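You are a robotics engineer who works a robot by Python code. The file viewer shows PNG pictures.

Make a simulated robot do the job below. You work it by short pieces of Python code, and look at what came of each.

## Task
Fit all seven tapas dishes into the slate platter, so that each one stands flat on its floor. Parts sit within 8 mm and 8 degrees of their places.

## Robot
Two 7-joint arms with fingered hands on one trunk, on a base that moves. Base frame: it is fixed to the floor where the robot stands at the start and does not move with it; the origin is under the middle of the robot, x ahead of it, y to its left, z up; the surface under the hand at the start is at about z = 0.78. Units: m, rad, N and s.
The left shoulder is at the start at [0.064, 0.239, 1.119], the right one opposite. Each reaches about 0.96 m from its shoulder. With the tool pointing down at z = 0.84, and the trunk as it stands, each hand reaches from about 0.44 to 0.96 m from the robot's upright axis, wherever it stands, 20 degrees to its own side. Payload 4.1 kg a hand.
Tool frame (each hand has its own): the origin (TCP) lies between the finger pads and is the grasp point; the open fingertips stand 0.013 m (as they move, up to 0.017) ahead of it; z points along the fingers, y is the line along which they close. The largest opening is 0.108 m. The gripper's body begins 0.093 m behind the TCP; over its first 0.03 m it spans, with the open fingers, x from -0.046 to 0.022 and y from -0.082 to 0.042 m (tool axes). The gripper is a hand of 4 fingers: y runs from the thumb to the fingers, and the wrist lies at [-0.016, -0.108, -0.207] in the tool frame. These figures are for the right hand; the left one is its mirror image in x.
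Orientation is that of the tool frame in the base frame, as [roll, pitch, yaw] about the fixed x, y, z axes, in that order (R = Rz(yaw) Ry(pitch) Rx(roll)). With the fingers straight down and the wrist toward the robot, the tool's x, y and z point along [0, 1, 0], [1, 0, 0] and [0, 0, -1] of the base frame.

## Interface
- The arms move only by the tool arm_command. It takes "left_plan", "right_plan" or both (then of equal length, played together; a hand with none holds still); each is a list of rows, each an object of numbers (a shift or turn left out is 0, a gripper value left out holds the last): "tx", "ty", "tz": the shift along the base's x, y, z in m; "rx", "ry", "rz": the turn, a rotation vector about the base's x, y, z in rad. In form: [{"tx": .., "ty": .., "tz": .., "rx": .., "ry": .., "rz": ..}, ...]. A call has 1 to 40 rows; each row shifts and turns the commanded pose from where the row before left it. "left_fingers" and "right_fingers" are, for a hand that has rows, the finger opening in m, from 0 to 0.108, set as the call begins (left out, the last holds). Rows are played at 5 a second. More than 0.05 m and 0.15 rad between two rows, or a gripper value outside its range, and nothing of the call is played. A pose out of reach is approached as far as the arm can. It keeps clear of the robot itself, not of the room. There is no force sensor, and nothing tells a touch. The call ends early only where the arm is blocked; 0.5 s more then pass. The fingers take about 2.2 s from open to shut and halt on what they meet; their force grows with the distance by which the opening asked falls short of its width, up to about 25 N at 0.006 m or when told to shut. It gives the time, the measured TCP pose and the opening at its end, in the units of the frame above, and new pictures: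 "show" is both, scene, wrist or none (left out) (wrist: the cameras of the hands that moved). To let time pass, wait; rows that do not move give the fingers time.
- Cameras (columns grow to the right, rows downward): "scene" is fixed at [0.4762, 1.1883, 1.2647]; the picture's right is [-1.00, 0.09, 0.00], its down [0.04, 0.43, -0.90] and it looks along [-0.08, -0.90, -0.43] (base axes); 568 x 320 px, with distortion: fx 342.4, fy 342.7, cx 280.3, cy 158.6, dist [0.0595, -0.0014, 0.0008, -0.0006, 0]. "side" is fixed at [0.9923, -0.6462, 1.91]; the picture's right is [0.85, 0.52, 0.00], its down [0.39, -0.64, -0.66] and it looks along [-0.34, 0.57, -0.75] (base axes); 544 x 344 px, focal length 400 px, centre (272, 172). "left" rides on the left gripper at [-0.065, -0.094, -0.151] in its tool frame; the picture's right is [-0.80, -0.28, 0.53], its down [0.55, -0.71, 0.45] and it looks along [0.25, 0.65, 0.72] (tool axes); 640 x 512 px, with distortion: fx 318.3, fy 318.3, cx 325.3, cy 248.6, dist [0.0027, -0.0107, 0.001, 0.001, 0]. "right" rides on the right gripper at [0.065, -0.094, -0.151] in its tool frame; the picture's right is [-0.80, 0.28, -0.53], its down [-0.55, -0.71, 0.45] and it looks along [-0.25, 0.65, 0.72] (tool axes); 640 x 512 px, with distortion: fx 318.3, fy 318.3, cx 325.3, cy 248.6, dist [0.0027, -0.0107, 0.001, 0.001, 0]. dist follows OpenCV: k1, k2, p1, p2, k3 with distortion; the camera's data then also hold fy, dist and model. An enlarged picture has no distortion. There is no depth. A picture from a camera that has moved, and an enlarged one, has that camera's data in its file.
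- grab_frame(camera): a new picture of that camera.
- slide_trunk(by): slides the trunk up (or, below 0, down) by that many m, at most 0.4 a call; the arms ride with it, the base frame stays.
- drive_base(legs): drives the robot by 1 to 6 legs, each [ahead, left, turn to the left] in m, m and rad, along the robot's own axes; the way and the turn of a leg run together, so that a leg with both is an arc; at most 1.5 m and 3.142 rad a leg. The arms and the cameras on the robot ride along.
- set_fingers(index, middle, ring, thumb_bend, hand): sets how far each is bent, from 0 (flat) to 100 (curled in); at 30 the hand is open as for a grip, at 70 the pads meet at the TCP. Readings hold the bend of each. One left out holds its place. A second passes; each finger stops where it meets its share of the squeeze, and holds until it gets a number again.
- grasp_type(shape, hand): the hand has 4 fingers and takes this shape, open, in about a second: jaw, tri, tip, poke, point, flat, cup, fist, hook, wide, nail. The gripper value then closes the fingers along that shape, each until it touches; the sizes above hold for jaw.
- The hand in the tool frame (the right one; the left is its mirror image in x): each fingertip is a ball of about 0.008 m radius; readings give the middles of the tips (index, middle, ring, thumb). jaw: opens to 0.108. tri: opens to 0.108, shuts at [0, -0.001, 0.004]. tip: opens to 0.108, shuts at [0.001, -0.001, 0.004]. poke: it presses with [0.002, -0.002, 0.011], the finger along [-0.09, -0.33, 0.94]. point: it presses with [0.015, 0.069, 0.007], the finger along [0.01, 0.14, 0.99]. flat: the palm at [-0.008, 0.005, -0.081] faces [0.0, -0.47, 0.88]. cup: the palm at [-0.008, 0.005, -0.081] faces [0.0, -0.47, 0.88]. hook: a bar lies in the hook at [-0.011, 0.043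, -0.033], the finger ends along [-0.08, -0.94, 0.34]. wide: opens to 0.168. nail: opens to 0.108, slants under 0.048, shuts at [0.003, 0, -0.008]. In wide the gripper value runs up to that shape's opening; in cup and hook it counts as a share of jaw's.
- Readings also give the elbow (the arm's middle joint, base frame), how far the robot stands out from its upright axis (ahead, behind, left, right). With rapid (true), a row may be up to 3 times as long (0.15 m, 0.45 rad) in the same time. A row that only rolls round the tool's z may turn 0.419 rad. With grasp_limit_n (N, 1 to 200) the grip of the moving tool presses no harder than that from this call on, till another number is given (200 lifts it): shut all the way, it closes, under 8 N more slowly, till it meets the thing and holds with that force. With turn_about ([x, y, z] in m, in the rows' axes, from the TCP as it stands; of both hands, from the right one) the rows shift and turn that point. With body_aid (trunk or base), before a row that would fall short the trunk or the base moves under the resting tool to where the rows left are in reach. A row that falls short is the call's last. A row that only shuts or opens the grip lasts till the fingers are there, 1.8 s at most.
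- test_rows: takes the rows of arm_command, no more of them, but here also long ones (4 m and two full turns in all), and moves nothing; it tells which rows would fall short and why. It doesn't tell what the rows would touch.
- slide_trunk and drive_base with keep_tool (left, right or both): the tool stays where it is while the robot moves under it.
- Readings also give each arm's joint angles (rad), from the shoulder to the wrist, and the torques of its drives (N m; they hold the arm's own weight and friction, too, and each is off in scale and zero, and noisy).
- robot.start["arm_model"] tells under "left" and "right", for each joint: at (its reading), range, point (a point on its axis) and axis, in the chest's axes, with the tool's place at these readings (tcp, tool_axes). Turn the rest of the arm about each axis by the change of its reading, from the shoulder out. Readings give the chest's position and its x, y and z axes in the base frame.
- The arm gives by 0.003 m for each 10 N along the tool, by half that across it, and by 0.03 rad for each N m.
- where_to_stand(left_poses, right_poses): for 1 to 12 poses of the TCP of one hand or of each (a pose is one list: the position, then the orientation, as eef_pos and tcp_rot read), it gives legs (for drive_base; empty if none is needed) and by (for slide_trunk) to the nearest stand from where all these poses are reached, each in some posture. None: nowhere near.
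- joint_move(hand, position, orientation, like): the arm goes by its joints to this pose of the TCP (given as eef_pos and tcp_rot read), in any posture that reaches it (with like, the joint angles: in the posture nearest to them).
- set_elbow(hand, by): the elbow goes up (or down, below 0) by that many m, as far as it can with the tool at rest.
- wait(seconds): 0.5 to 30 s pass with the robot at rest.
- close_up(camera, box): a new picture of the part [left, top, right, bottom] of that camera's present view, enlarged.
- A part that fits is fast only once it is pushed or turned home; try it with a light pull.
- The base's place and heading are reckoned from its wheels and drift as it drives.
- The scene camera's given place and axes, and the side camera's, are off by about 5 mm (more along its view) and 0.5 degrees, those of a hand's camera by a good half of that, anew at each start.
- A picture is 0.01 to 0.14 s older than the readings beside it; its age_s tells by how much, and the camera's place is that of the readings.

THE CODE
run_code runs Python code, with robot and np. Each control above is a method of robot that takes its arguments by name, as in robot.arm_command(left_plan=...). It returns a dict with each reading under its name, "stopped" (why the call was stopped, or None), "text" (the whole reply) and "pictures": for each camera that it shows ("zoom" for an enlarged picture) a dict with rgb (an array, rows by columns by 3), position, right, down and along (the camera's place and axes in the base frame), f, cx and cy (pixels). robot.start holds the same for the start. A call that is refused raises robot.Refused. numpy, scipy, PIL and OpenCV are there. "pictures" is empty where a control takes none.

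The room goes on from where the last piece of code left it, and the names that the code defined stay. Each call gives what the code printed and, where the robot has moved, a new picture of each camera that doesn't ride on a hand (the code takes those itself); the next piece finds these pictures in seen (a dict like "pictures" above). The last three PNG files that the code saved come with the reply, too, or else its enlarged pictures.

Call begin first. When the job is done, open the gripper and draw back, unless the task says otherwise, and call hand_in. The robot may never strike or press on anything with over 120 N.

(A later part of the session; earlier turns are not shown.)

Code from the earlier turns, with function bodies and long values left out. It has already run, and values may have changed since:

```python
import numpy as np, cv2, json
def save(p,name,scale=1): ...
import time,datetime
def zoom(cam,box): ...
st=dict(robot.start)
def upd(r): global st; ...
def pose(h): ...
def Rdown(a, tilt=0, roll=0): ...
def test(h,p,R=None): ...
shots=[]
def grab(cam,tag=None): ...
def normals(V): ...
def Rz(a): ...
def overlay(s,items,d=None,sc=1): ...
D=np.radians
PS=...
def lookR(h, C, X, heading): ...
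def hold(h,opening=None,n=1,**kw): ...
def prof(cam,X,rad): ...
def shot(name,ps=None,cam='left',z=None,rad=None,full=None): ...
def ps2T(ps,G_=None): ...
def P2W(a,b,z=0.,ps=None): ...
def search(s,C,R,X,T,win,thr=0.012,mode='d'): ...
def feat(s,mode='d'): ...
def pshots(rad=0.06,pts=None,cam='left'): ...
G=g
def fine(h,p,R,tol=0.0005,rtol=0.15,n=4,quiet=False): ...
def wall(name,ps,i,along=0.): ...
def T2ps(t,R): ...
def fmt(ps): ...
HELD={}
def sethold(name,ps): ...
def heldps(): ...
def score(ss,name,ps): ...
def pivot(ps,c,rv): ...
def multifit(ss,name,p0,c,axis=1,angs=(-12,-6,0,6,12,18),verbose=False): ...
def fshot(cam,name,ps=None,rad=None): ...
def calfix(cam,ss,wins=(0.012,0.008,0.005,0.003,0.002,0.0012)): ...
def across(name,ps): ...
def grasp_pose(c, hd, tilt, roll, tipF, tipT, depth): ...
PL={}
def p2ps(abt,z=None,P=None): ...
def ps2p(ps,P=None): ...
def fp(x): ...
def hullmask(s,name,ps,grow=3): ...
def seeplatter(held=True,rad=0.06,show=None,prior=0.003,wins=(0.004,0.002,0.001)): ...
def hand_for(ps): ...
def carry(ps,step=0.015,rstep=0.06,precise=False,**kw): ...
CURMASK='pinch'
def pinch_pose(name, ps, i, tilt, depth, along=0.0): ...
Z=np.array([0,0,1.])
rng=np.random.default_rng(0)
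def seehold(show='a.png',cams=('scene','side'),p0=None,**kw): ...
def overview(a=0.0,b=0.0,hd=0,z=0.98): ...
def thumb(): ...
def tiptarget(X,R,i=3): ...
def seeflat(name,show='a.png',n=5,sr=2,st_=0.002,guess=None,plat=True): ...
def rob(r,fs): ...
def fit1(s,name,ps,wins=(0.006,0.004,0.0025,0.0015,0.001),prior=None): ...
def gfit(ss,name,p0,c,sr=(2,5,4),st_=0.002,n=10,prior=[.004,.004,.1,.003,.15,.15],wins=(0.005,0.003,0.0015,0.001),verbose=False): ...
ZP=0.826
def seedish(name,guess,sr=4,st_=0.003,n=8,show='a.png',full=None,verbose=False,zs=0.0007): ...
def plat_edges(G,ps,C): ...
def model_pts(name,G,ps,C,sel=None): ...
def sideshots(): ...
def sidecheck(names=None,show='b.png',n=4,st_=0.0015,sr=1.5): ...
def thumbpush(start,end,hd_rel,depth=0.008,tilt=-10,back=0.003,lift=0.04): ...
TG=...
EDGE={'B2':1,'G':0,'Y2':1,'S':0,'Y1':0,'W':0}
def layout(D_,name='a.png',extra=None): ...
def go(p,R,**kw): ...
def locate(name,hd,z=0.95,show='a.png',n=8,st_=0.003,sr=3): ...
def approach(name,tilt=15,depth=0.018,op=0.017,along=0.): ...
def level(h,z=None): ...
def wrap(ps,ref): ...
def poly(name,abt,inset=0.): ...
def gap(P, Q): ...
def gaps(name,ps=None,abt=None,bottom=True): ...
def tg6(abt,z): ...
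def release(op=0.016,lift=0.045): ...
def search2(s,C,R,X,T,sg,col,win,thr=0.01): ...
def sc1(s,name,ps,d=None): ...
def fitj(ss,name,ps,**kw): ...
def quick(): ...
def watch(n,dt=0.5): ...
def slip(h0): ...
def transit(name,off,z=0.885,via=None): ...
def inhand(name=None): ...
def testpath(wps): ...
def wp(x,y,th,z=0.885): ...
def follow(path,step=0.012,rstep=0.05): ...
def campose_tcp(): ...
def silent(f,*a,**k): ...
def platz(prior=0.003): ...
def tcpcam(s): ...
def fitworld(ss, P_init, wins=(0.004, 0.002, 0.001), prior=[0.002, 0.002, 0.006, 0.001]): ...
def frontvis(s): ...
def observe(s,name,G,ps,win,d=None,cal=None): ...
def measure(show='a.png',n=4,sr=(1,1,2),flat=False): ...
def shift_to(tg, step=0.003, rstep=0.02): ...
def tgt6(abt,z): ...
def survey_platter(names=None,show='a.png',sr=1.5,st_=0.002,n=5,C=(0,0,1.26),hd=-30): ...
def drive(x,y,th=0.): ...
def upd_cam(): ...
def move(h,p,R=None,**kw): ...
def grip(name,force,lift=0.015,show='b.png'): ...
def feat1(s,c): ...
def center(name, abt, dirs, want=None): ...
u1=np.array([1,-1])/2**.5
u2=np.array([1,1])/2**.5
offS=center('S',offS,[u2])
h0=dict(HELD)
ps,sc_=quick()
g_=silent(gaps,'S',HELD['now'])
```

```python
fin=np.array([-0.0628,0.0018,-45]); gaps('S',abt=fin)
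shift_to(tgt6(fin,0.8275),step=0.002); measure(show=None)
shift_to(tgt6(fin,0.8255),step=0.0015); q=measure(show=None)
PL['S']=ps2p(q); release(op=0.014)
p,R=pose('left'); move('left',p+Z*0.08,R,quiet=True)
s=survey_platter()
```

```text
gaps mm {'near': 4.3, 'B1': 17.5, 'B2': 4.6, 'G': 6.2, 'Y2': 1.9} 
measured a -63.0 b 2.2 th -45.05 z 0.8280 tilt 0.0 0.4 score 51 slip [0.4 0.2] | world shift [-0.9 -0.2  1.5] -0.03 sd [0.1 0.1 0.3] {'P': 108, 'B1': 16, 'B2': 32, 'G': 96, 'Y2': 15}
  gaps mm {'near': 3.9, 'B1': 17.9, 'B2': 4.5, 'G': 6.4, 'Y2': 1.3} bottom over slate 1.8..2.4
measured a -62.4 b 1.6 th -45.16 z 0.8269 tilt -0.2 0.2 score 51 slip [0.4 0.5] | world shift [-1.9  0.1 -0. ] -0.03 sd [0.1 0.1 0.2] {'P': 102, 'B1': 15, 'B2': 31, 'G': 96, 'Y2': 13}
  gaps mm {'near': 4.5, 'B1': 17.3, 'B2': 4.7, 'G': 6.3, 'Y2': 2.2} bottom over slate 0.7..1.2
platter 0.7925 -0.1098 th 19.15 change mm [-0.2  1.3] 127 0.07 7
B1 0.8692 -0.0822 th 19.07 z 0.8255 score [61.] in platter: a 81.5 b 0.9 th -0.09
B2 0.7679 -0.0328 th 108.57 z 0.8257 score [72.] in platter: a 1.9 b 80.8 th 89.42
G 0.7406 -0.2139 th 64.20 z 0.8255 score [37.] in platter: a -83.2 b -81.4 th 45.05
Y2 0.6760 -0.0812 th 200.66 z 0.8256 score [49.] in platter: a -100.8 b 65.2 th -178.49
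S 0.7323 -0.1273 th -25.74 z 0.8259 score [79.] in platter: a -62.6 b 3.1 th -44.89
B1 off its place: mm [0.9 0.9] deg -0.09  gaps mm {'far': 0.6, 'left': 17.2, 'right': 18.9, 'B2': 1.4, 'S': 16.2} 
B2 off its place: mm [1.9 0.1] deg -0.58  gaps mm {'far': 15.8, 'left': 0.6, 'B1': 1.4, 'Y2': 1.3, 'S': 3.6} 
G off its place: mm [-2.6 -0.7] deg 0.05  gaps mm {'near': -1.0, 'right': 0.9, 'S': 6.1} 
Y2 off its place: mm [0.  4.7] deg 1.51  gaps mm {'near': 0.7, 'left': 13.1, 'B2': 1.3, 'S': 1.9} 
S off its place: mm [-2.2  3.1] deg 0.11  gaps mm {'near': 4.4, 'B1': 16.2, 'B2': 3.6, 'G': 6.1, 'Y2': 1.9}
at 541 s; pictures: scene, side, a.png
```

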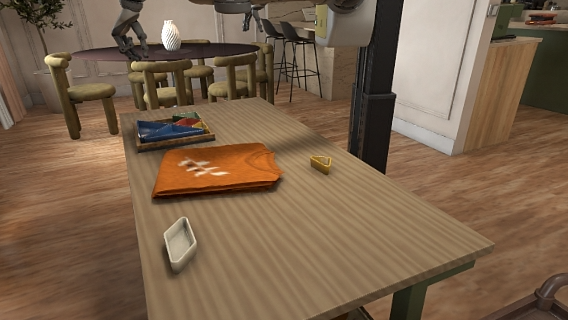

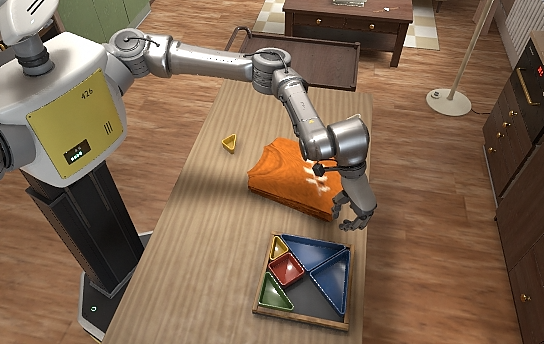

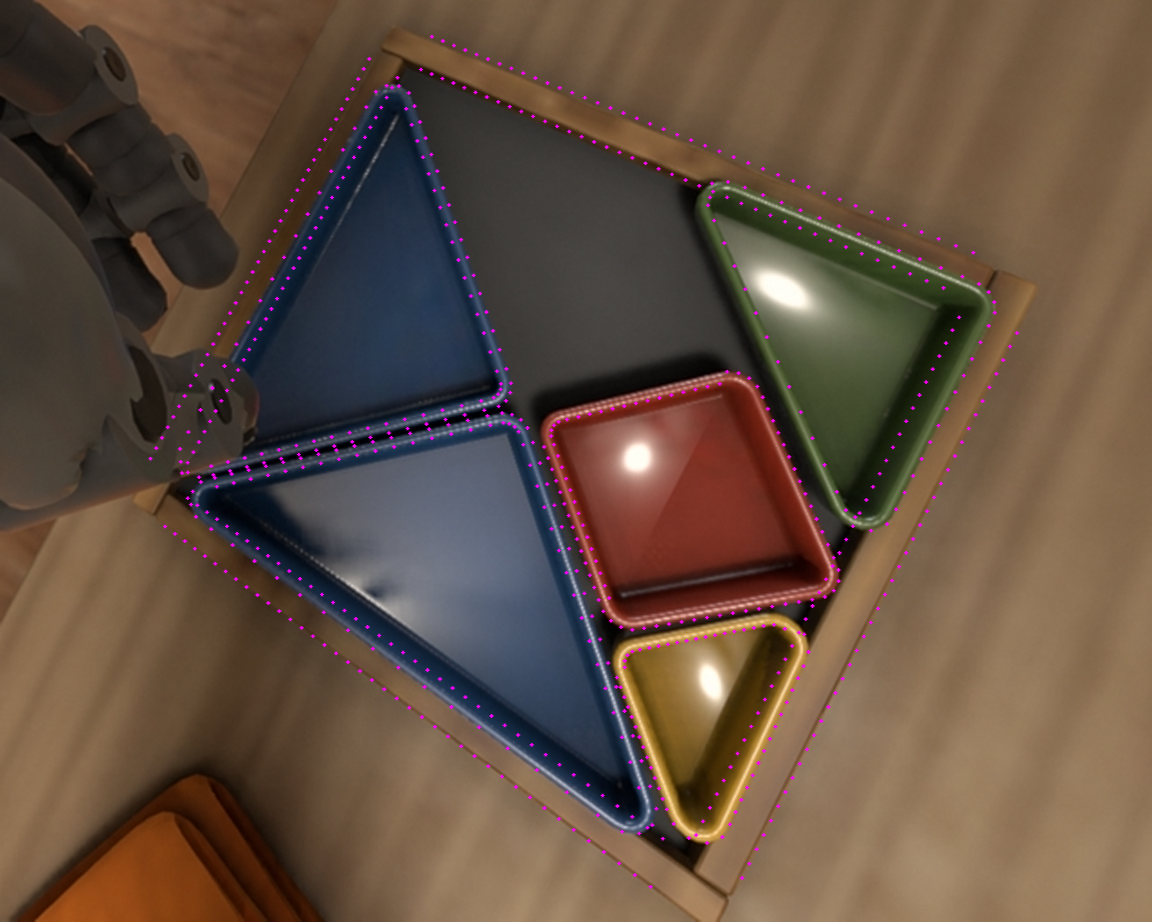

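```python
PL.update(B1=np.array([0.0828,-0.0006,0]),B2=np.array([0.0027,0.0798,89.4]),G=np.array([-0.0830,-0.0830,45.0]),Y2=np.array([-0.1005,0.0640,181.45]),S=np.array([-0.0620,0.0018,-44.9]))
PS['P']=PS['P']+[-0.0008,0.001,0]
go([0.62,0.02,0.98],Rdown(10),quiet=True)
drive(-0.17,-0.12)
PS['Y1']=np.array([0.266,0.238,D(40)])
locate('Y1',30,z=0.93,st_=0.005,n=14,sr=6); print(st['left_joint angles'])
```

```text
base [-0.1725, -0.1175, -0.008] tcp [0.3801, 0.1376, 0.9816] [0.796, 1.199, -1.166, 2.368, 0.499, -1.424, 1.613]
left at [0.2537 0.2993 0.9306] err mm [ 0.4 -0.6  0.6] rot [-0.03  0.11 -0.16]
Y1 0.2713 0.2398 th 27.76 z 0.8125 score [40.] in platter: a -377.3 b 500.0 th 8.61
[0.34, 1.627, -1.152, 2.477, 0.206, -1.208, 1.983]
at 548 s; pictures: scene, side, a.png
```

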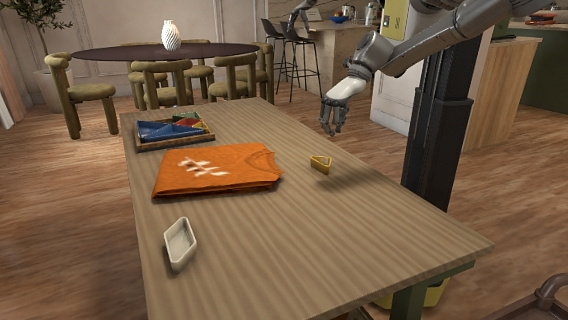

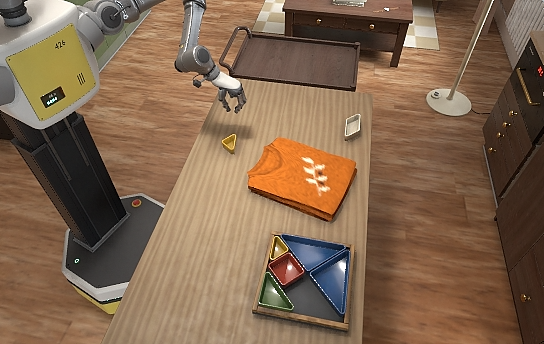

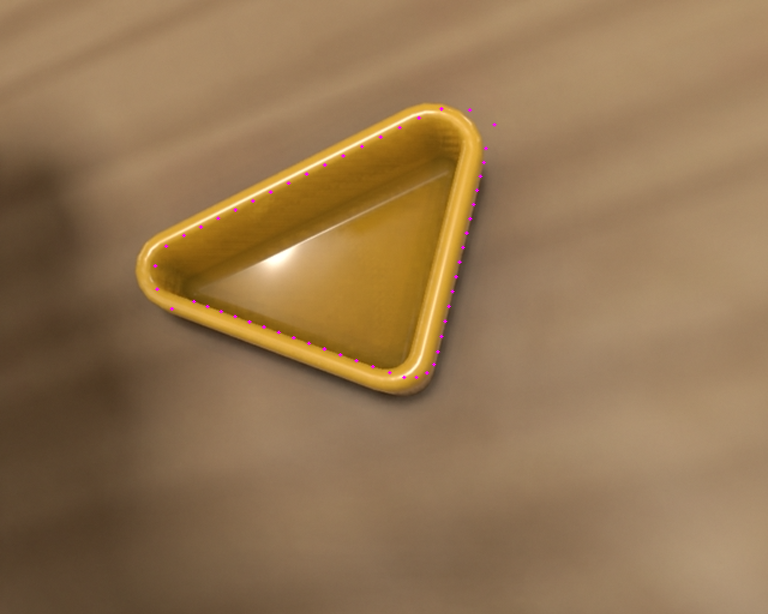

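```python
ps,s=seedish('Y1',np.r_[0.273,0.244,D(27.8),G['zr']],n=12,st_=0.002,sr=1,show='a.png',verbose=True); PS['Y1']=ps[:3].copy()
p,R=approach('Y1',tilt=4,depth=0.018,op=0.015)
ps,s=seedish('Y1',np.r_[PS['Y1'],G['zr']],n=6,st_=0.001,sr=1,show='b.png'); sethold('Y1',ps); print(inhand(),st['left_joint angles'])
```

```text
0.2727 0.2444 th 27.73 z 0.8122 [53.]
    0.2727 0.2444 th 27.73 z 0.8122 [53.]
    0.2727 0.2444 th 27.73 z 0.8122 [53.]
    0.2727 0.2444 th 27.73 z 0.8122 [53.]
    0.2727 0.2444 th 27.73 z 0.8122 [53.]
Y1 0.2727 0.2444 th 27.73 z 0.8122 score [53.] in platter: a -374.5 b 503.9 th 8.57
left at [0.291  0.2526 0.8667] err mm [ 2.9  0.  -2. ] rot [-0.05 -0.05  0.37]
Y1 0.2732 0.2454 th 27.75 z 0.8124 score [38.] in platter: a -373.7 b 504.7 th 8.60
fine 1 [0.2882 0.2522 0.7989] err mm [-0.5 -1.3  0.3] rot [-0.09  0.35 -0.04]
Y1 0.2734 0.2447 th 27.58 z 0.8124 score [29.] in platter: a -373.7 b 504.0 th 8.42
depths idx 18.7 mid 18.5 thumb 15.7 | rim over tcp 13.5 | lean 4.4 | along -0.2 [0.358, 1.246, -1.236, 2.159, 0.143, -1.21, 1.888]
at 554 s; pictures: scene, side, a.png, b.png
```

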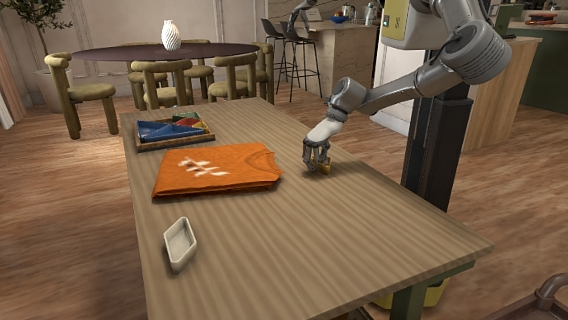

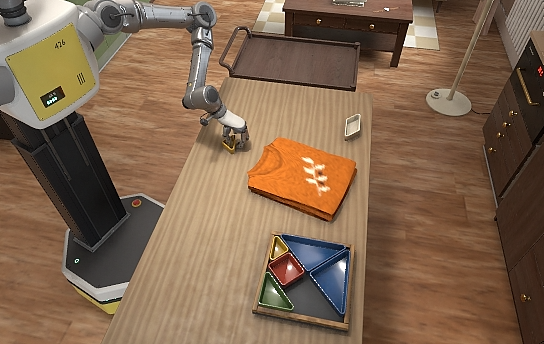

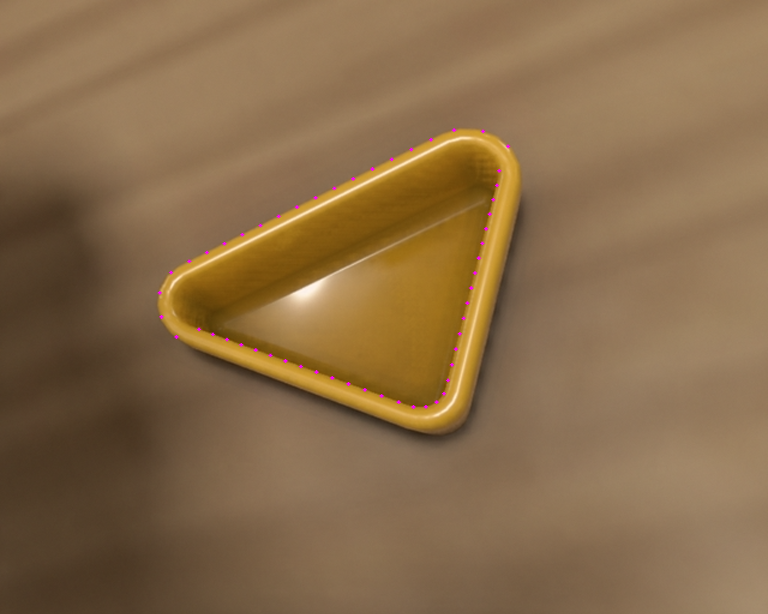

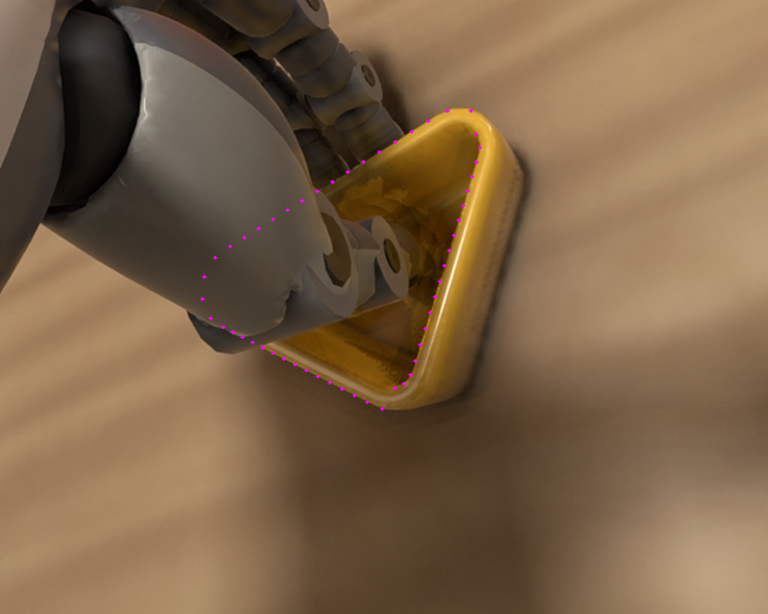

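```python
PS['Y1']=ps[:3].copy(); ANCH={'t':HELD['t'].copy(),'R':HELD['R'].copy()}
def anchored(s,name,pp,p,R,n=4,sr=(1,1,2)):
    pa=T2ps(p+R@ANCH['t'],R@ANCH['R']); p0=pp.copy(); p0[3]=pa[3]; p0[4:]=pa[4:]; best=[]
    for i in range(n):
        q=pivot(pp,p,D(np.array(sr))*rng.normal(size=3)*(i>0)); q[:2]+=0.0007*rng.normal(size=2)*(i>0)
        ps,scs,ds=fitj([s],name,q,wins=(0.004,0.0025,0.0015,0.001)[i%2:],prior=[.004,.004,.1,.0008,.04,.04],p0=p0); best.append((scs[0],ps))
    return max(best,key=lambda x:x[0])[::-1]
def quick():
    name=HELD['name']; upd_cam(); pp=heldps(); s=shot(name,pp); s['tag']='held'; p,R=pose('left')
    ps,sc_=anchored(s,name,pp,p,R,n=6,sr=(1.5,1.5,3)); sethold(name,ps); return ps,sc_
def measure(show='a.png',n=4,sr=(1,1,2)):
    name=HELD['name']; full=grab('left'); p,R=tcpcam(full); pp=T2ps(p+R@HELD['t'],R@HELD['R'])
    s=shot(name,pp,full=full); s['tag']='held'
    ps,sc_=anchored(s,name,pp,p,R,n,sr); t,Rd=ps2T(ps); h0=dict(HELD); HELD.update(t=R.T@(t-p),R=R.T@Rd)
    ss=[]
    for box in([320,0,640,256],[60,256,380,512],[320,256,640,512],[250,130,570,386]):
        z=zoom('left',box); z.update(cam='left',mask=CURMASK,tag='w'); ss.append(z)
    for z in ss:
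        z['occD']={'h':hullmask(z,name,ps,1.5)}; z['occP']=dict(z['occD'],**{k:hullmask(z,k,p2ps(PL[k]),2) for k in PL}); z['heldname']=name
    x,cnt,sd=fitworld(ss,PS['P'])
    Q=Rz(PS['P'][2]-x[2]); t2=Q@(t-[x[0],x[1],x[3]])+[PS['P'][0],PS['P'][1],0]; ps2=T2ps(t2,Q@Rd)
    HELD.update(now=ps2,tcp=Q@(p-[x[0],x[1],x[3]])+[PS['P'][0],PS['P'][1],0],world=x)
    print('measured',fp(ps2p(ps2)),'z %.4f tilt %.1f %.1f'%(ps2[3],*np.degrees(ps2[4:])),'score',round(sc_),'slip',np.round(slip(h0),1),'tcp z %.4f'%HELD['tcp'][2],'| world shift',((x[[0,1,3]]-[*PS['P'][:2],0])*1000).round(1),round(np.degrees(x[2]-PS['P'][2]),2),cnt)
    gaps(name,ps2)
    if show:
        z=zoom('left',[170,110,640,486]); z['cam']='left'
        save(overlay(z,[(name,ps),('P',x)]+[(k,p2ps(PL[k],ZP+x[3],x)) for k in PL],sc=1.6),show)
    return ps2
def grip(name,force,lift=0.015,show='b.png'):
    hold('left',0.0,4,grasp_limit_n=force); upd_cam(); print(st['left_opening'],st['left_fingertips'])
    p,R=pose('left'); move('left',p+Z*lift,R,step=0.003,quiet=True); hold('left',None,3)
    quick(); ps,sc_=quick(); print(fmt(ps),round(sc_),inhand())
    upd(robot.wait(seconds=5)); h0=dict(HELD); ps,sc_=quick(); print(fmt(ps),round(sc_),'slip',np.round(slip(h0),1),inhand())
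    save(overlay(shots[-1],[(name,ps)],sc=1.2),show)
grip('Y1',11)
```

```text
0.0003 [[-0.0089, 0.007, 0.004], [0.0092, 0.0069, 0.0035], [0.027, -0.0069, -0.0673], [-0.0013, -0.0087, 0.0038]]
0.2763 0.2444 th 29.80 z 0.8271 tilt 0.70 0.22 30 depths idx 17.9 mid 17.6 thumb 15.7 | rim over tcp 13.5 | lean 4.0 | along 0.6
0.2762 0.2448 th 29.47 z 0.8272 tilt 0.17 -0.00 30 slip [0.4 0.7] depths idx 19.4 mid 17.7 thumb 16.4 | rim over tcp 13.6 | lean 4.2 | along 0.5
at 563 s; pictures: scene, side, b.png
```

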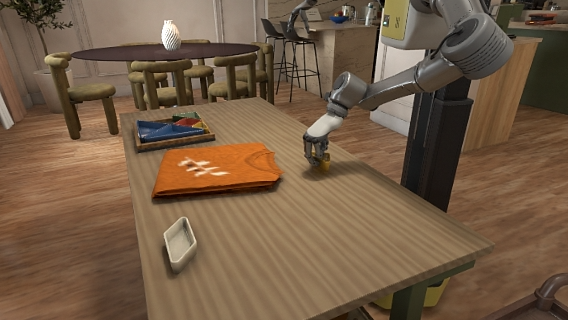

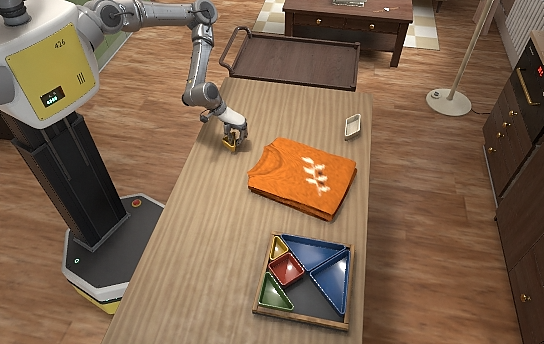

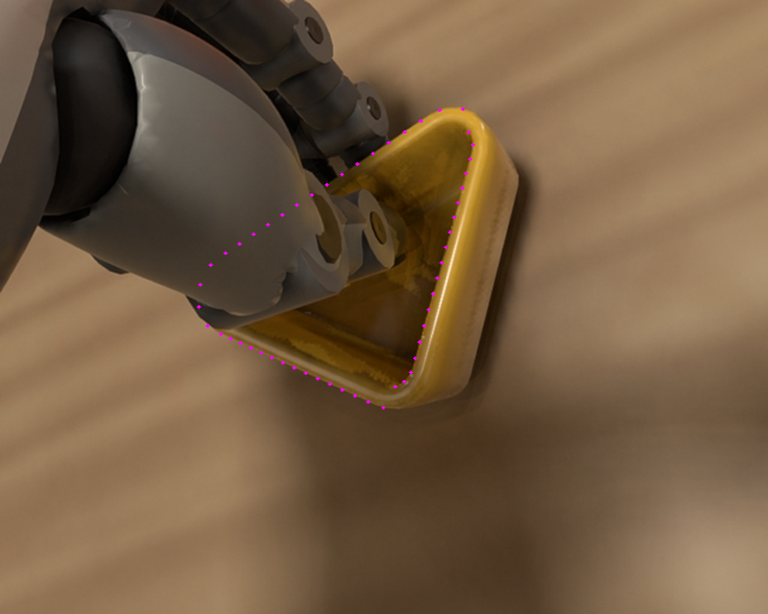

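```python
offY=np.array(TG['Y1'])+[0.001,-0.006,0]; offY=center('Y1',offY,[np.array([1.,0])]); print(fp(offY)); gaps('Y1',abt=offY)
follow([level(heldps(),0.885),wp(0.38,0.08,-30)])
drive(0.10,-0.33); h0=dict(HELD); ps,sc_=quick(); print(fmt(ps),round(sc_),slip(h0))
follow([wrap(tgt6(offY,0.874),ps[2])])
measure(); print(inhand())
```

```text
a -0.8 b -46.3 th -90.00
  gaps mm {'B1': 9.1, 'B2': 18.2, 'G': 17.4, 'S': 9.1} 
left at [0.2873 0.2545 0.8724] err mm [-2.2  1.7  1.1] rot [0.23 0.09 0.03]
   0.2742 0.2464 th 29.55 z 0.8859 tilt 0.18 -0.24 31 slip [0.3 0.2] [0.419, 1.368, -1.185, 2.334, 0.269, -1.288, 1.871]
left at [0.3952 0.074  0.8715] err mm [1.8 1.1 0. ] rot [0.06 0.21 0.09]
   0.3817 0.0812 th -29.39 z 0.8852 tilt 0.50 0.62 29 slip [0.2 0.9] [0.869, 1.086, -1.408, 2.08, 0.581, -0.827, 0.967]
base [0.1044, -0.3266, -0.003] tcp [0.669, -0.1343, 0.8723] [0.867, 1.089, -1.408, 2.082, 0.581, -0.822, 0.96]
0.6568 -0.1270 th -30.09 z 0.8853 tilt -0.19 0.25 26 (np.float64(0.17433740191827415), np.float64(0.7284352974472302))
left at [ 0.8127 -0.1692  0.8612] err mm [ 1.  -2.2  0.9] rot [-0.16  0.2  -0.21]
   0.8072 -0.1549 th -70.97 z 0.8748 tilt -0.49 -0.36 29 slip [0.1 0.4] [1.21, 0.777, -1.485, 1.354, 1.848, -0.702, -0.663]
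measured a 0.5 b -47.2 th -89.71 z 0.8734 tilt -0.5 -0.4 score 29 slip [0. 0.] tcp z 0.8598 | world shift [-0.1 -1.7  1.4] -0.43 {'P': 33, 'B1': 4, 'B2': 2, 'G': 83, 'Y2': 0, 'S': 73}
  gaps mm {'B1': 9.0, 'B2': 19.2, 'G': 17.3, 'S': 10.5} bottom over slate 47.1..47.9
depths idx 18.4 mid 17.7 thumb 16.3 | rim over tcp 13.6 | lean 4.5 | along 0.7
at 576 s; pictures: scene, side, a.png
```

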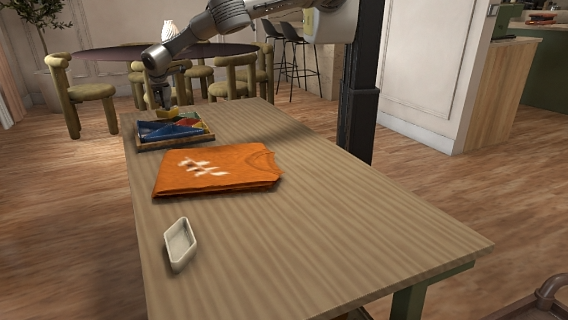

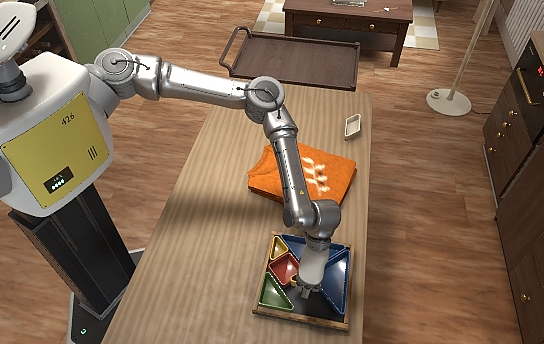

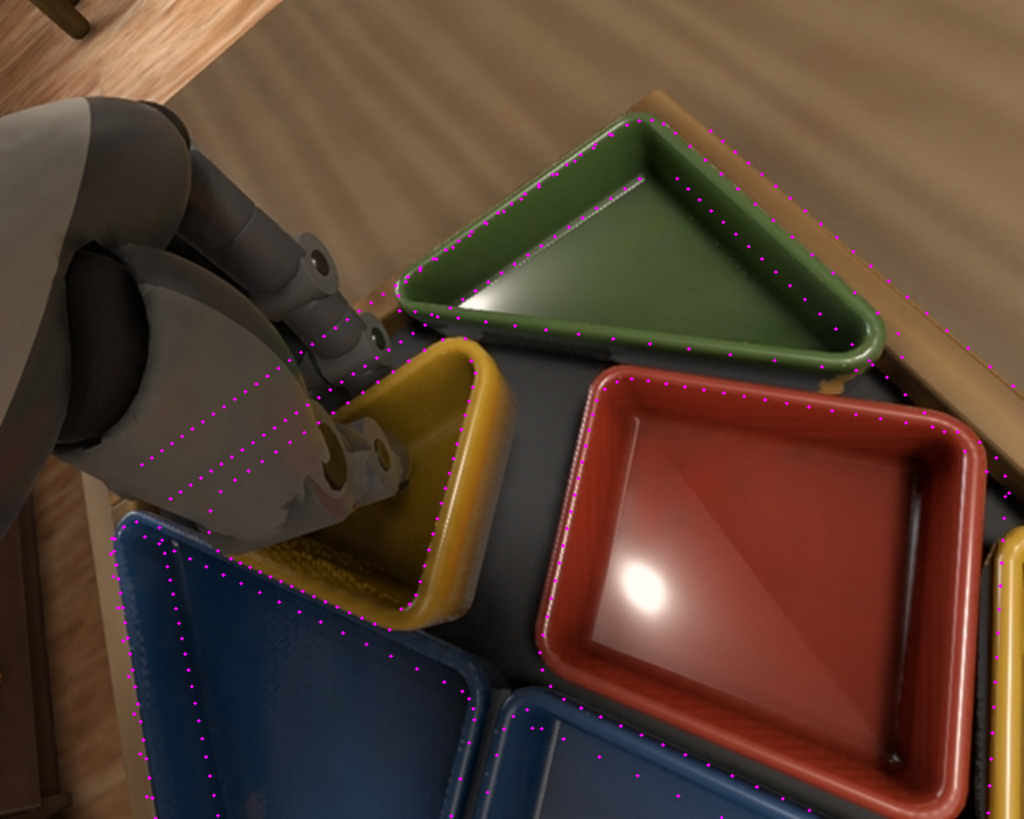

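```python
def wscore(ss,x):
    tot=0
    for s in ss:
        for n in PL: tot+=sc1(s,n,p2ps(PL[n],ZP+x[3],x))
    return tot
def reloc(held=True,span=0.004,show=None):
    ss=[]
    for box in([320,0,640,256],[60,256,380,512],[320,256,640,512]):
        z=zoom('left',box); z.update(cam='left',mask=CURMASK,tag='w'); ss.append(z)
    upd_cam()
    for z in ss:
        z['occD']={'h':hullmask(z,HELD['name'],heldps(),2)} if held else {}; z['occP']=dict(z['occD'],**{k:hullmask(z,k,p2ps(PL[k]),3) for k in PL}); z['heldname']=HELD['name'] if held else None
    c=[]
    for dx in np.arange(-8,8.1,1.6)*1e-3*span/0.004:
        for dy in np.arange(-8,8.1,1.6)*1e-3*span/0.004:
            x=np.r_[PS['P']+[dx,dy,0],0]; c.append((wscore(ss,x),x))
    c.sort(key=lambda a:-a[0]); out=[]
    for sc_,x in c[:4]:
        x,cnt,sd=fitworld(ss,x,wins=(0.002,0.0015,0.001)); out.append((wscore(ss,x),x))
    out.sort(key=lambda a:-a[0]); print([(round(a),((x[[0,1,3]]-[*PS['P'][:2],0])*1000).round(1),round(np.degrees(x[2]-PS['P'][2]),2)) for a,x in out])
    PS['P']=out[0][1][:3].copy()
t0=time.time(); reloc(); print(time.time()-t0); measure();
```

```text
[(131, array([ 0.3, -6.3, -0.2]), np.float64(-0.16)), (75, array([-3. , -4.7,  0.1]), np.float64(-0.11)), (66, array([-1.2, -1.6, -0.2]), np.float64(-0.16)), (63, array([ 1.9, -2.9,  0.3]), np.float64(-0.1))]
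20.98389482498169
measured a 1.3 b -42.6 th -89.95 z 0.8749 tilt -0.5 -0.3 score 29 slip [0. 0.] tcp z 0.8613 | world shift [ 0.1 -0.1 -0.1] -0.02 {'P': 37, 'B1': 28, 'B2': 16, 'G': 90, 'Y2': 0, 'S': 99}
  gaps mm {'B1': 5.2, 'B2': 14.6, 'S': 7.9} bottom over slate 48.6..49.4
at 576 s; pictures: a.png
```

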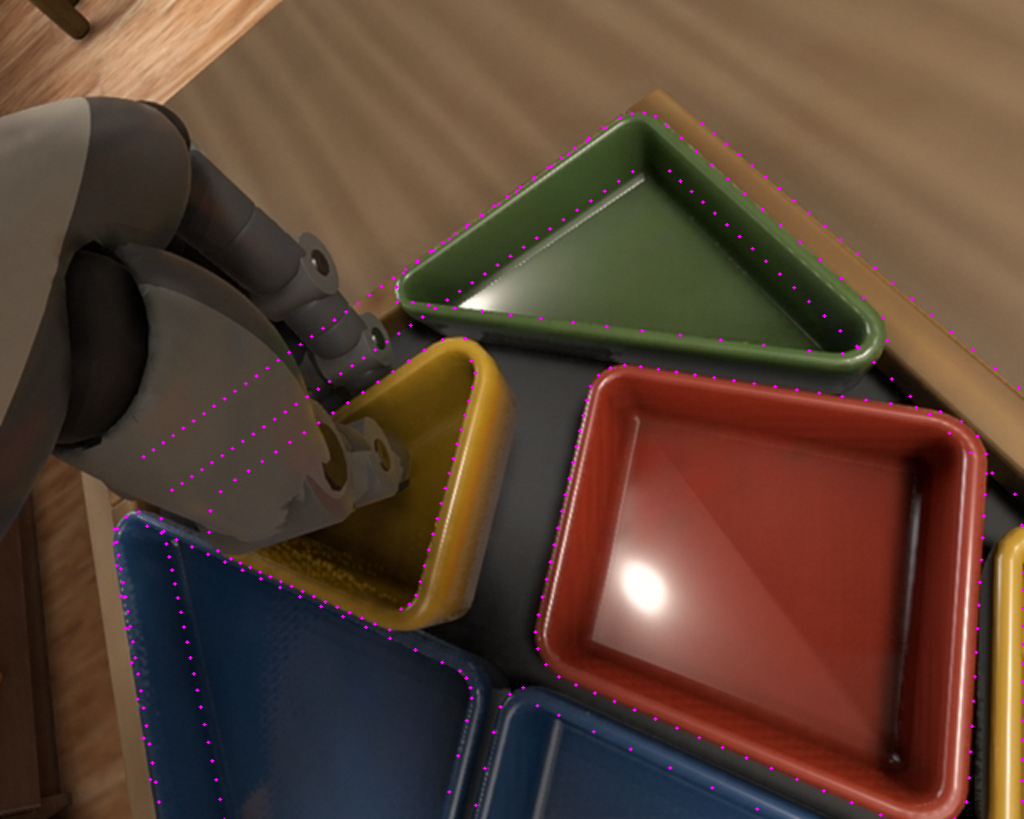

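```python
offY=np.array([-0.0003,-0.0445,-90])
shift_to(tgt6(offY,0.862)); measure(show=None)
shift_to(tgt6(offY,0.846)); measure(show=None)
shift_to(tgt6(offY,0.830)); measure(show=None)
fin=np.array([-0.0008,-0.036,-90]); gaps('Y1',abt=fin)
shift_to(tgt6(fin,0.8278),step=0.002); measure(show=None)
shift_to(tgt6(fin,0.8255),step=0.0015); q=measure(show='b.png')
```

```text
measured a -0.9 b -44.1 th -89.82 z 0.8630 tilt 0.1 0.2 score 29 slip [0.2 0.2] tcp z 0.8493 | world shift [0.7 1.4 1. ] -0.02 {'P': 32, 'B1': 39, 'B2': 16, 'G': 92, 'Y2': 0, 'S': 99}
  gaps mm {'B1': 7.4, 'B2': 15.9, 'G': 18.9, 'S': 7.4} bottom over slate 36.9..37.2
measured a -1.0 b -44.6 th -89.56 z 0.8453 tilt 0.2 0.4 score 29 slip [0.2 0.3] tcp z 0.8315 | world shift [0.8 1.  0.2] 0.08 {'P': 30, 'B1': 47, 'B2': 0, 'G': 87, 'Y2': 0, 'S': 82}
  gaps mm {'B1': 7.5, 'B2': 16.2, 'G': 18.7, 'S': 7.6} bottom over slate 19.1..19.7
measured a -0.0 b -44.9 th -89.98 z 0.8302 tilt -0.2 0.1 score 29 slip [0.  0.1] tcp z 0.8164 | world shift [1.2 1.7 0.3] 0.01 {'P': 26, 'B1': 39, 'B2': 0, 'G': 77, 'Y2': 0, 'S': 49}
  gaps mm {'B1': 7.5, 'B2': 16.7, 'G': 19.0, 'S': 8.4} bottom over slate 4.1..4.4
  gaps mm {'B1': 1.8, 'B2': 7.9, 'S': 1.7} 
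measured a -0.3 b -35.9 th -89.91 z 0.8276 tilt 0.4 -0.3 score 29 slip [0.1 0.4] tcp z 0.8140 | world shift [0.6 2.1 0.4] 0.05 {'P': 26, 'B1': 27, 'B2': 0, 'G': 75, 'Y2': 0, 'S': 76}
  gaps mm {'B1': 1.3, 'B2': 8.0, 'S': 2.4} bottom over slate 1.5..2.0
measured a -0.8 b -36.3 th -90.31 z 0.8260 tilt -0.3 -0.1 score 29 slip [0.4 0.5] tcp z 0.8124 | world shift [1.4 0.9 1.3] 0.04 {'P': 28, 'B1': 31, 'B2': 0, 'G': 75, 'Y2': 0, 'S': 75}
  gaps mm {'B1': 2.1, 'B2': 8.2, 'S': 1.7} bottom over slate -0.2..0.3
at 583 s; pictures: scene, side, b.png
```

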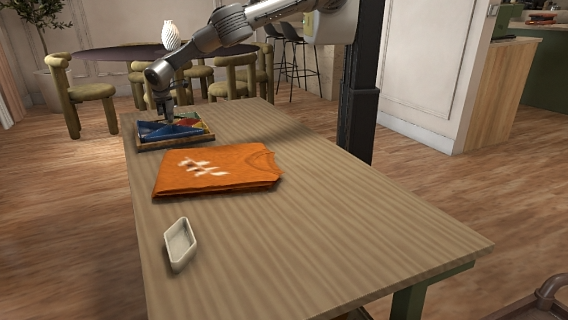

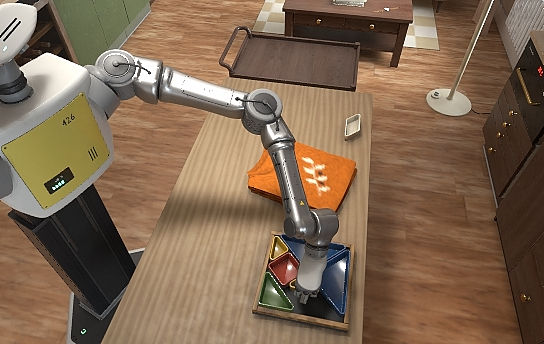

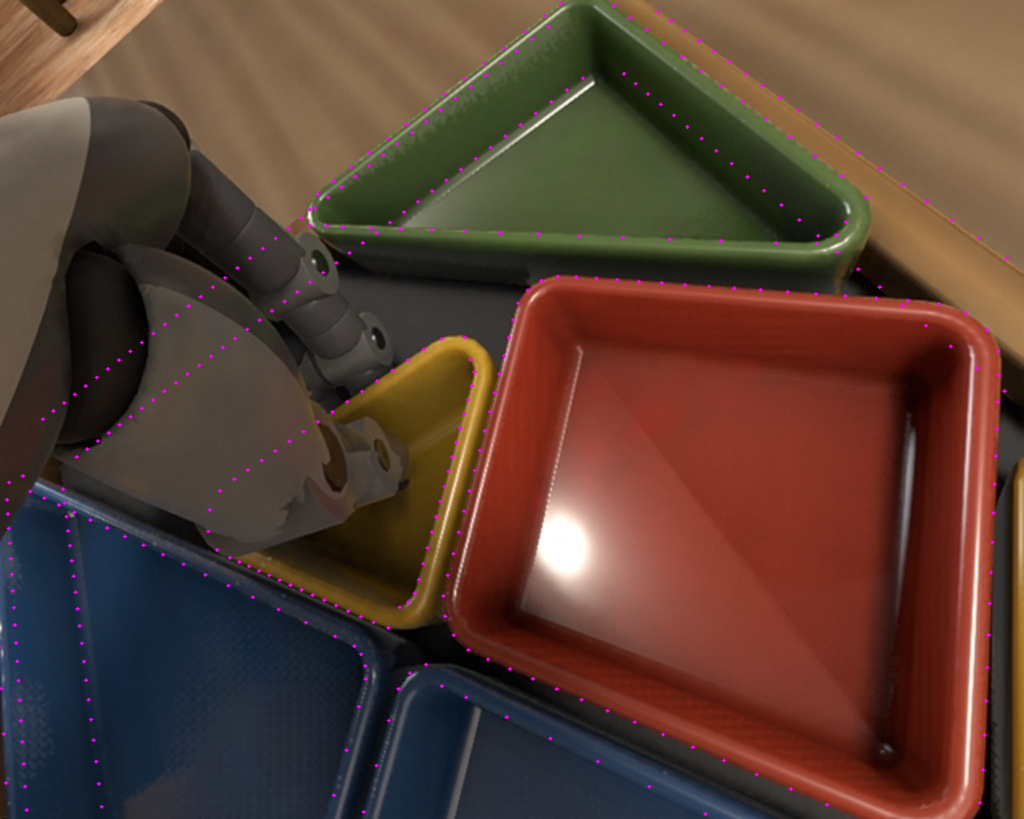

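```python
import inspect
print(ps2p(q))
PL['Y1']=ps2p(q)
release(op=0.014)
```

```text
[-8.28830229e-04 -3.62560912e-02 -9.03050121e+01]
at 586 s; pictures: scene, side
```

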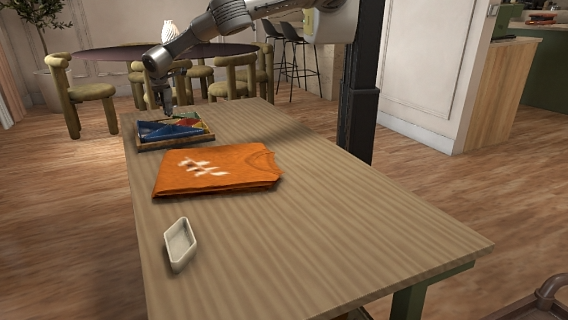

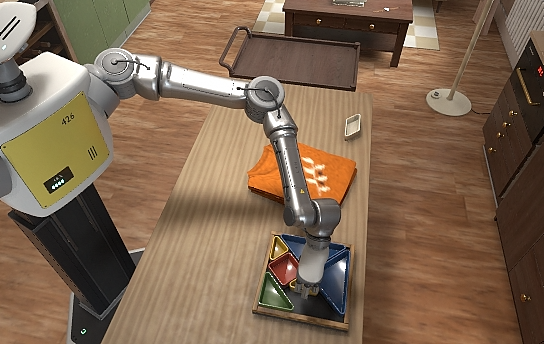

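```python
p,R=pose('left'); move('left',p+Z*0.08,R,step=0.02)
survey_platter()
```

```text
left at [ 0.8074 -0.1653  0.9361] err mm [-2.  -3.4 -1. ] rot [ 0.   -0.12  0.03]
platter 0.7955 -0.1153 th 18.84 change mm [ 3.5 -0.2] 197 0.04 7
B1 0.8748 -0.0894 th 18.96 z 0.8256 score [35.] in platter: a 83.4 b -1.1 th 0.12
B2 0.7725 -0.0384 th 108.26 z 0.8272 score [59.] in platter: a 3.0 b 80.2 th 89.42
G 0.7438 -0.2208 th 63.75 z 0.8261 score [44.] in platter: a -83.1 b -83.2 th 44.91
Y2 0.6796 -0.0865 th 200.38 z 0.8263 score [58.] in platter: a -100.4 b 64.7 th -178.46
S 0.7362 -0.1332 th -25.95 z 0.8276 score [85.] in platter: a -61.9 b 2.2 th -44.79
Y1 0.8079 -0.1500 th -71.26 z 0.8257 score [48.] in platter: a 0.5 b -36.9 th -90.10
B1 off its place: mm [ 2.8 -1.1] deg 0.12  gaps mm {'far': -1.3, 'left': 19.1, 'right': 17.0, 'B2': 2.7, 'S': 17.4, 'Y1': 1.4} 
B2 off its place: mm [ 3.  -0.5] deg -0.58  gaps mm {'far': 14.7, 'left': 1.2, 'B1': 2.7, 'Y2': 1.8, 'S': 4.1, 'Y1': 9.1} 
G off its place: mm [-2.4 -2.5] deg -0.09  gaps mm {'near': -0.8, 'right': -1.0, 'S': 7.0} 
Y2 off its place: mm [0.4 4.2] deg 1.54  gaps mm {'near': 1.0, 'left': 13.6, 'B2': 1.8, 'S': 2.5} 
S off its place: mm [-1.4  2.2] deg 0.21  gaps mm {'near': 5.1, 'B1': 17.4, 'B2': 4.1, 'G': 7.0, 'Y2': 2.5, 'Y1': 3.5} 
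Y1 off its place: mm [0.5 3.4] deg -0.1  gaps mm {'B1': 1.4, 'B2': 9.1, 'S': 3.5}
at 590 s; pictures: scene, side, a.png
```

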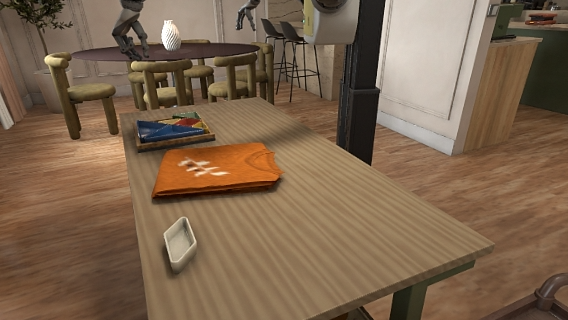

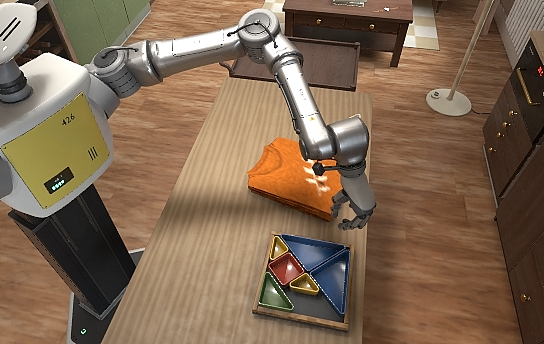

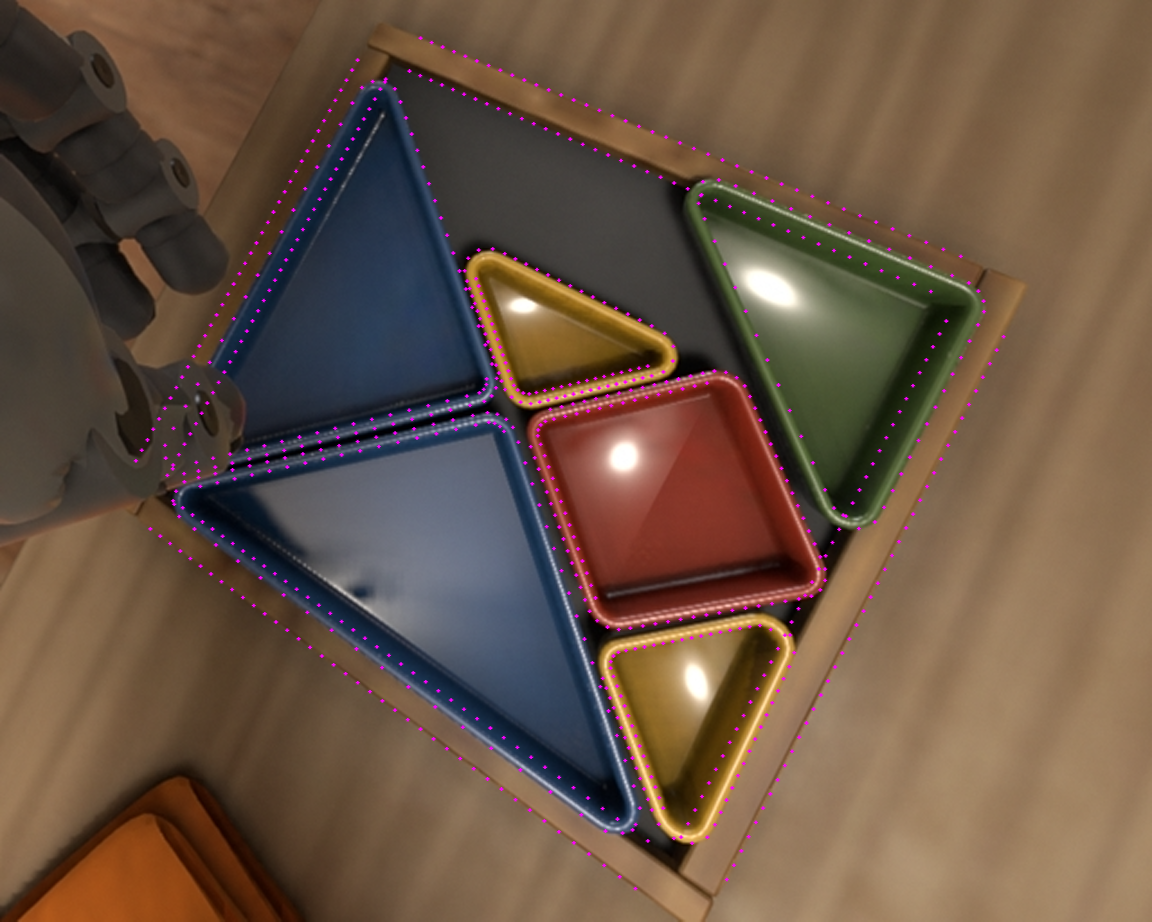

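```python
gaps('W',abt=TG['W']); c=center('W',TG['W'],[[1,0],[0,1]]); print(fp(c)); gaps('W',abt=c)
print(st['robot x, y, heading'], PS['W'])
drive(-0.03,0.04)
for tl in (10,):
    p,R=pinch_pose('W',PS['W'],EDGE['W'],tl,0.012,0)
    print(p, test('left',p+Z*0.1,R)[:300]); print(test('left',p,R)[:300])
```

```text
gaps mm {'far': 17.8, 'right': 1.5, 'B1': 4.5, 'G': 6.6, 'Y1': 6.2} 
a 28.4 b -88.4 th -90.00
  gaps mm {'far': 19.6, 'right': 3.9, 'B1': 4.1, 'G': 7.0, 'S': 18.9, 'Y1': 3.9} 
[0.1043, -0.3265, -0.003] [0.64479438 0.58584127 0.34916268]
base [-0.0322, 0.0371, 0.006] tcp [0.701, 0.2974, 1.0851] [1.656, 1.014, -1.71, 1.491, 1.745, -0.969, 0.585]
[0.67090193 0.5953465  0.80543388] every row is in reach
left fingertips at the last pose, as now bent (base frame): [[0.687, 0.591, 0.898], [0.68, 0.608, 0.899], [0.665, 0.622, 0.966], [0.655, 0.59, 0.905]]
every row is in reach
left fingertips at the last pose, as now bent (base frame): [[0.687, 0.591, 0.799], [0.68, 0.608, 0.8], [0.665, 0.622, 0.866], [0.655, 0.59, 0.806]]
at 593 s; pictures: scene, side
```

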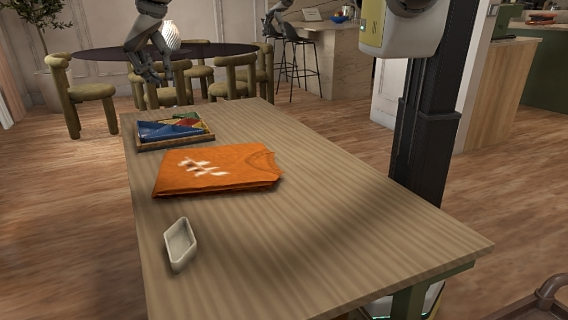

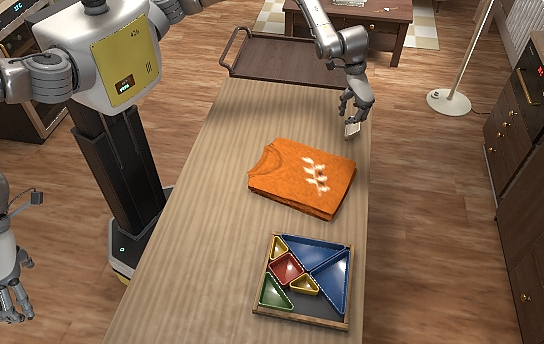

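```python
ps=locate('W',20,z=0.93,st_=0.003,n=10)
print(st['left_joint angles'])
```

```text
left at [0.6425 0.6494 0.9302] err mm [-0.6  0.4  0.2] rot [ 0.03 -0.03 -0.22]
W 0.6506 0.5833 th 19.37 z 0.8120 score [68.] in platter: a 88.4 b 708.0 th 0.53
[1.169, 1.389, -1.813, 1.443, 0.948, -0.422, 1.25]
at 596 s; pictures: scene, side, a.png
```

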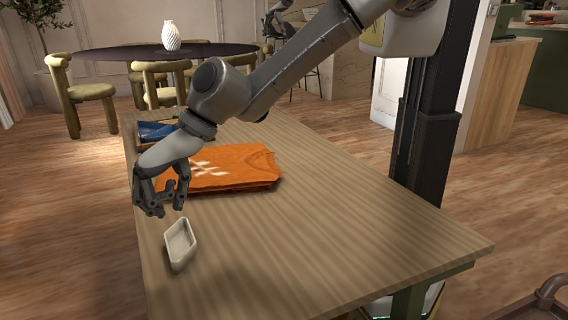

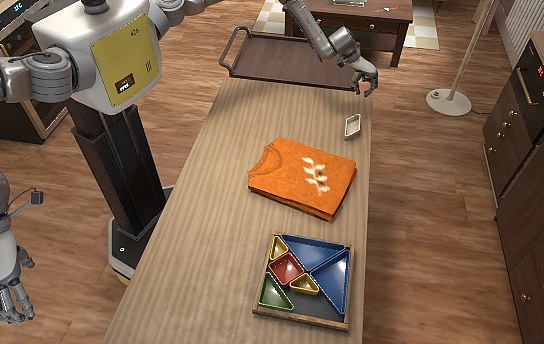

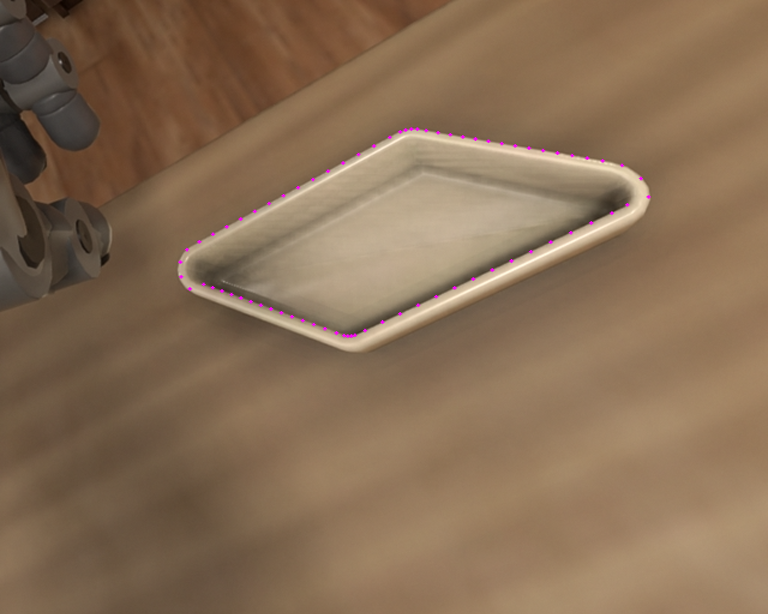

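```python
approach('W',tilt=10,depth=0.012,op=0.017)
ps,s=seedish('W',np.r_[PS['W'],G['zr']],n=4,st_=0.001,sr=1); sethold('W',ps); PS['W']=ps[:3].copy(); ANCH={'t':HELD['t'].copy(),'R':HELD['R'].copy()}
print(inhand()); print(st['left_joint angles'])
```

```text
left at [0.6781 0.5925 0.8747] err mm [ 1.3 -0.1 -0.7] rot [-0.26 -0.12  0.18]
W 0.6512 0.5833 th 19.84 z 0.8121 score [51.] in platter: a 89.0 b 707.7 th 1.00
fine 1 [0.6773 0.5938 0.8054] err mm [-0.1  1.  -0. ] rot [ 0.52  0.26 -0.21]
W 0.6507 0.5829 th 19.72 z 0.8119 score [49.] in platter: a 88.4 b 707.5 th 0.88
depths idx 14.3 mid 12.7 thumb 5.5 | rim over tcp 6.5 | lean 10.1 | along 1.3
[1.136, 1.014, -1.904, 1.049, 1.431, -0.424, 0.909]
at 602 s; pictures: scene, side, a.png
```

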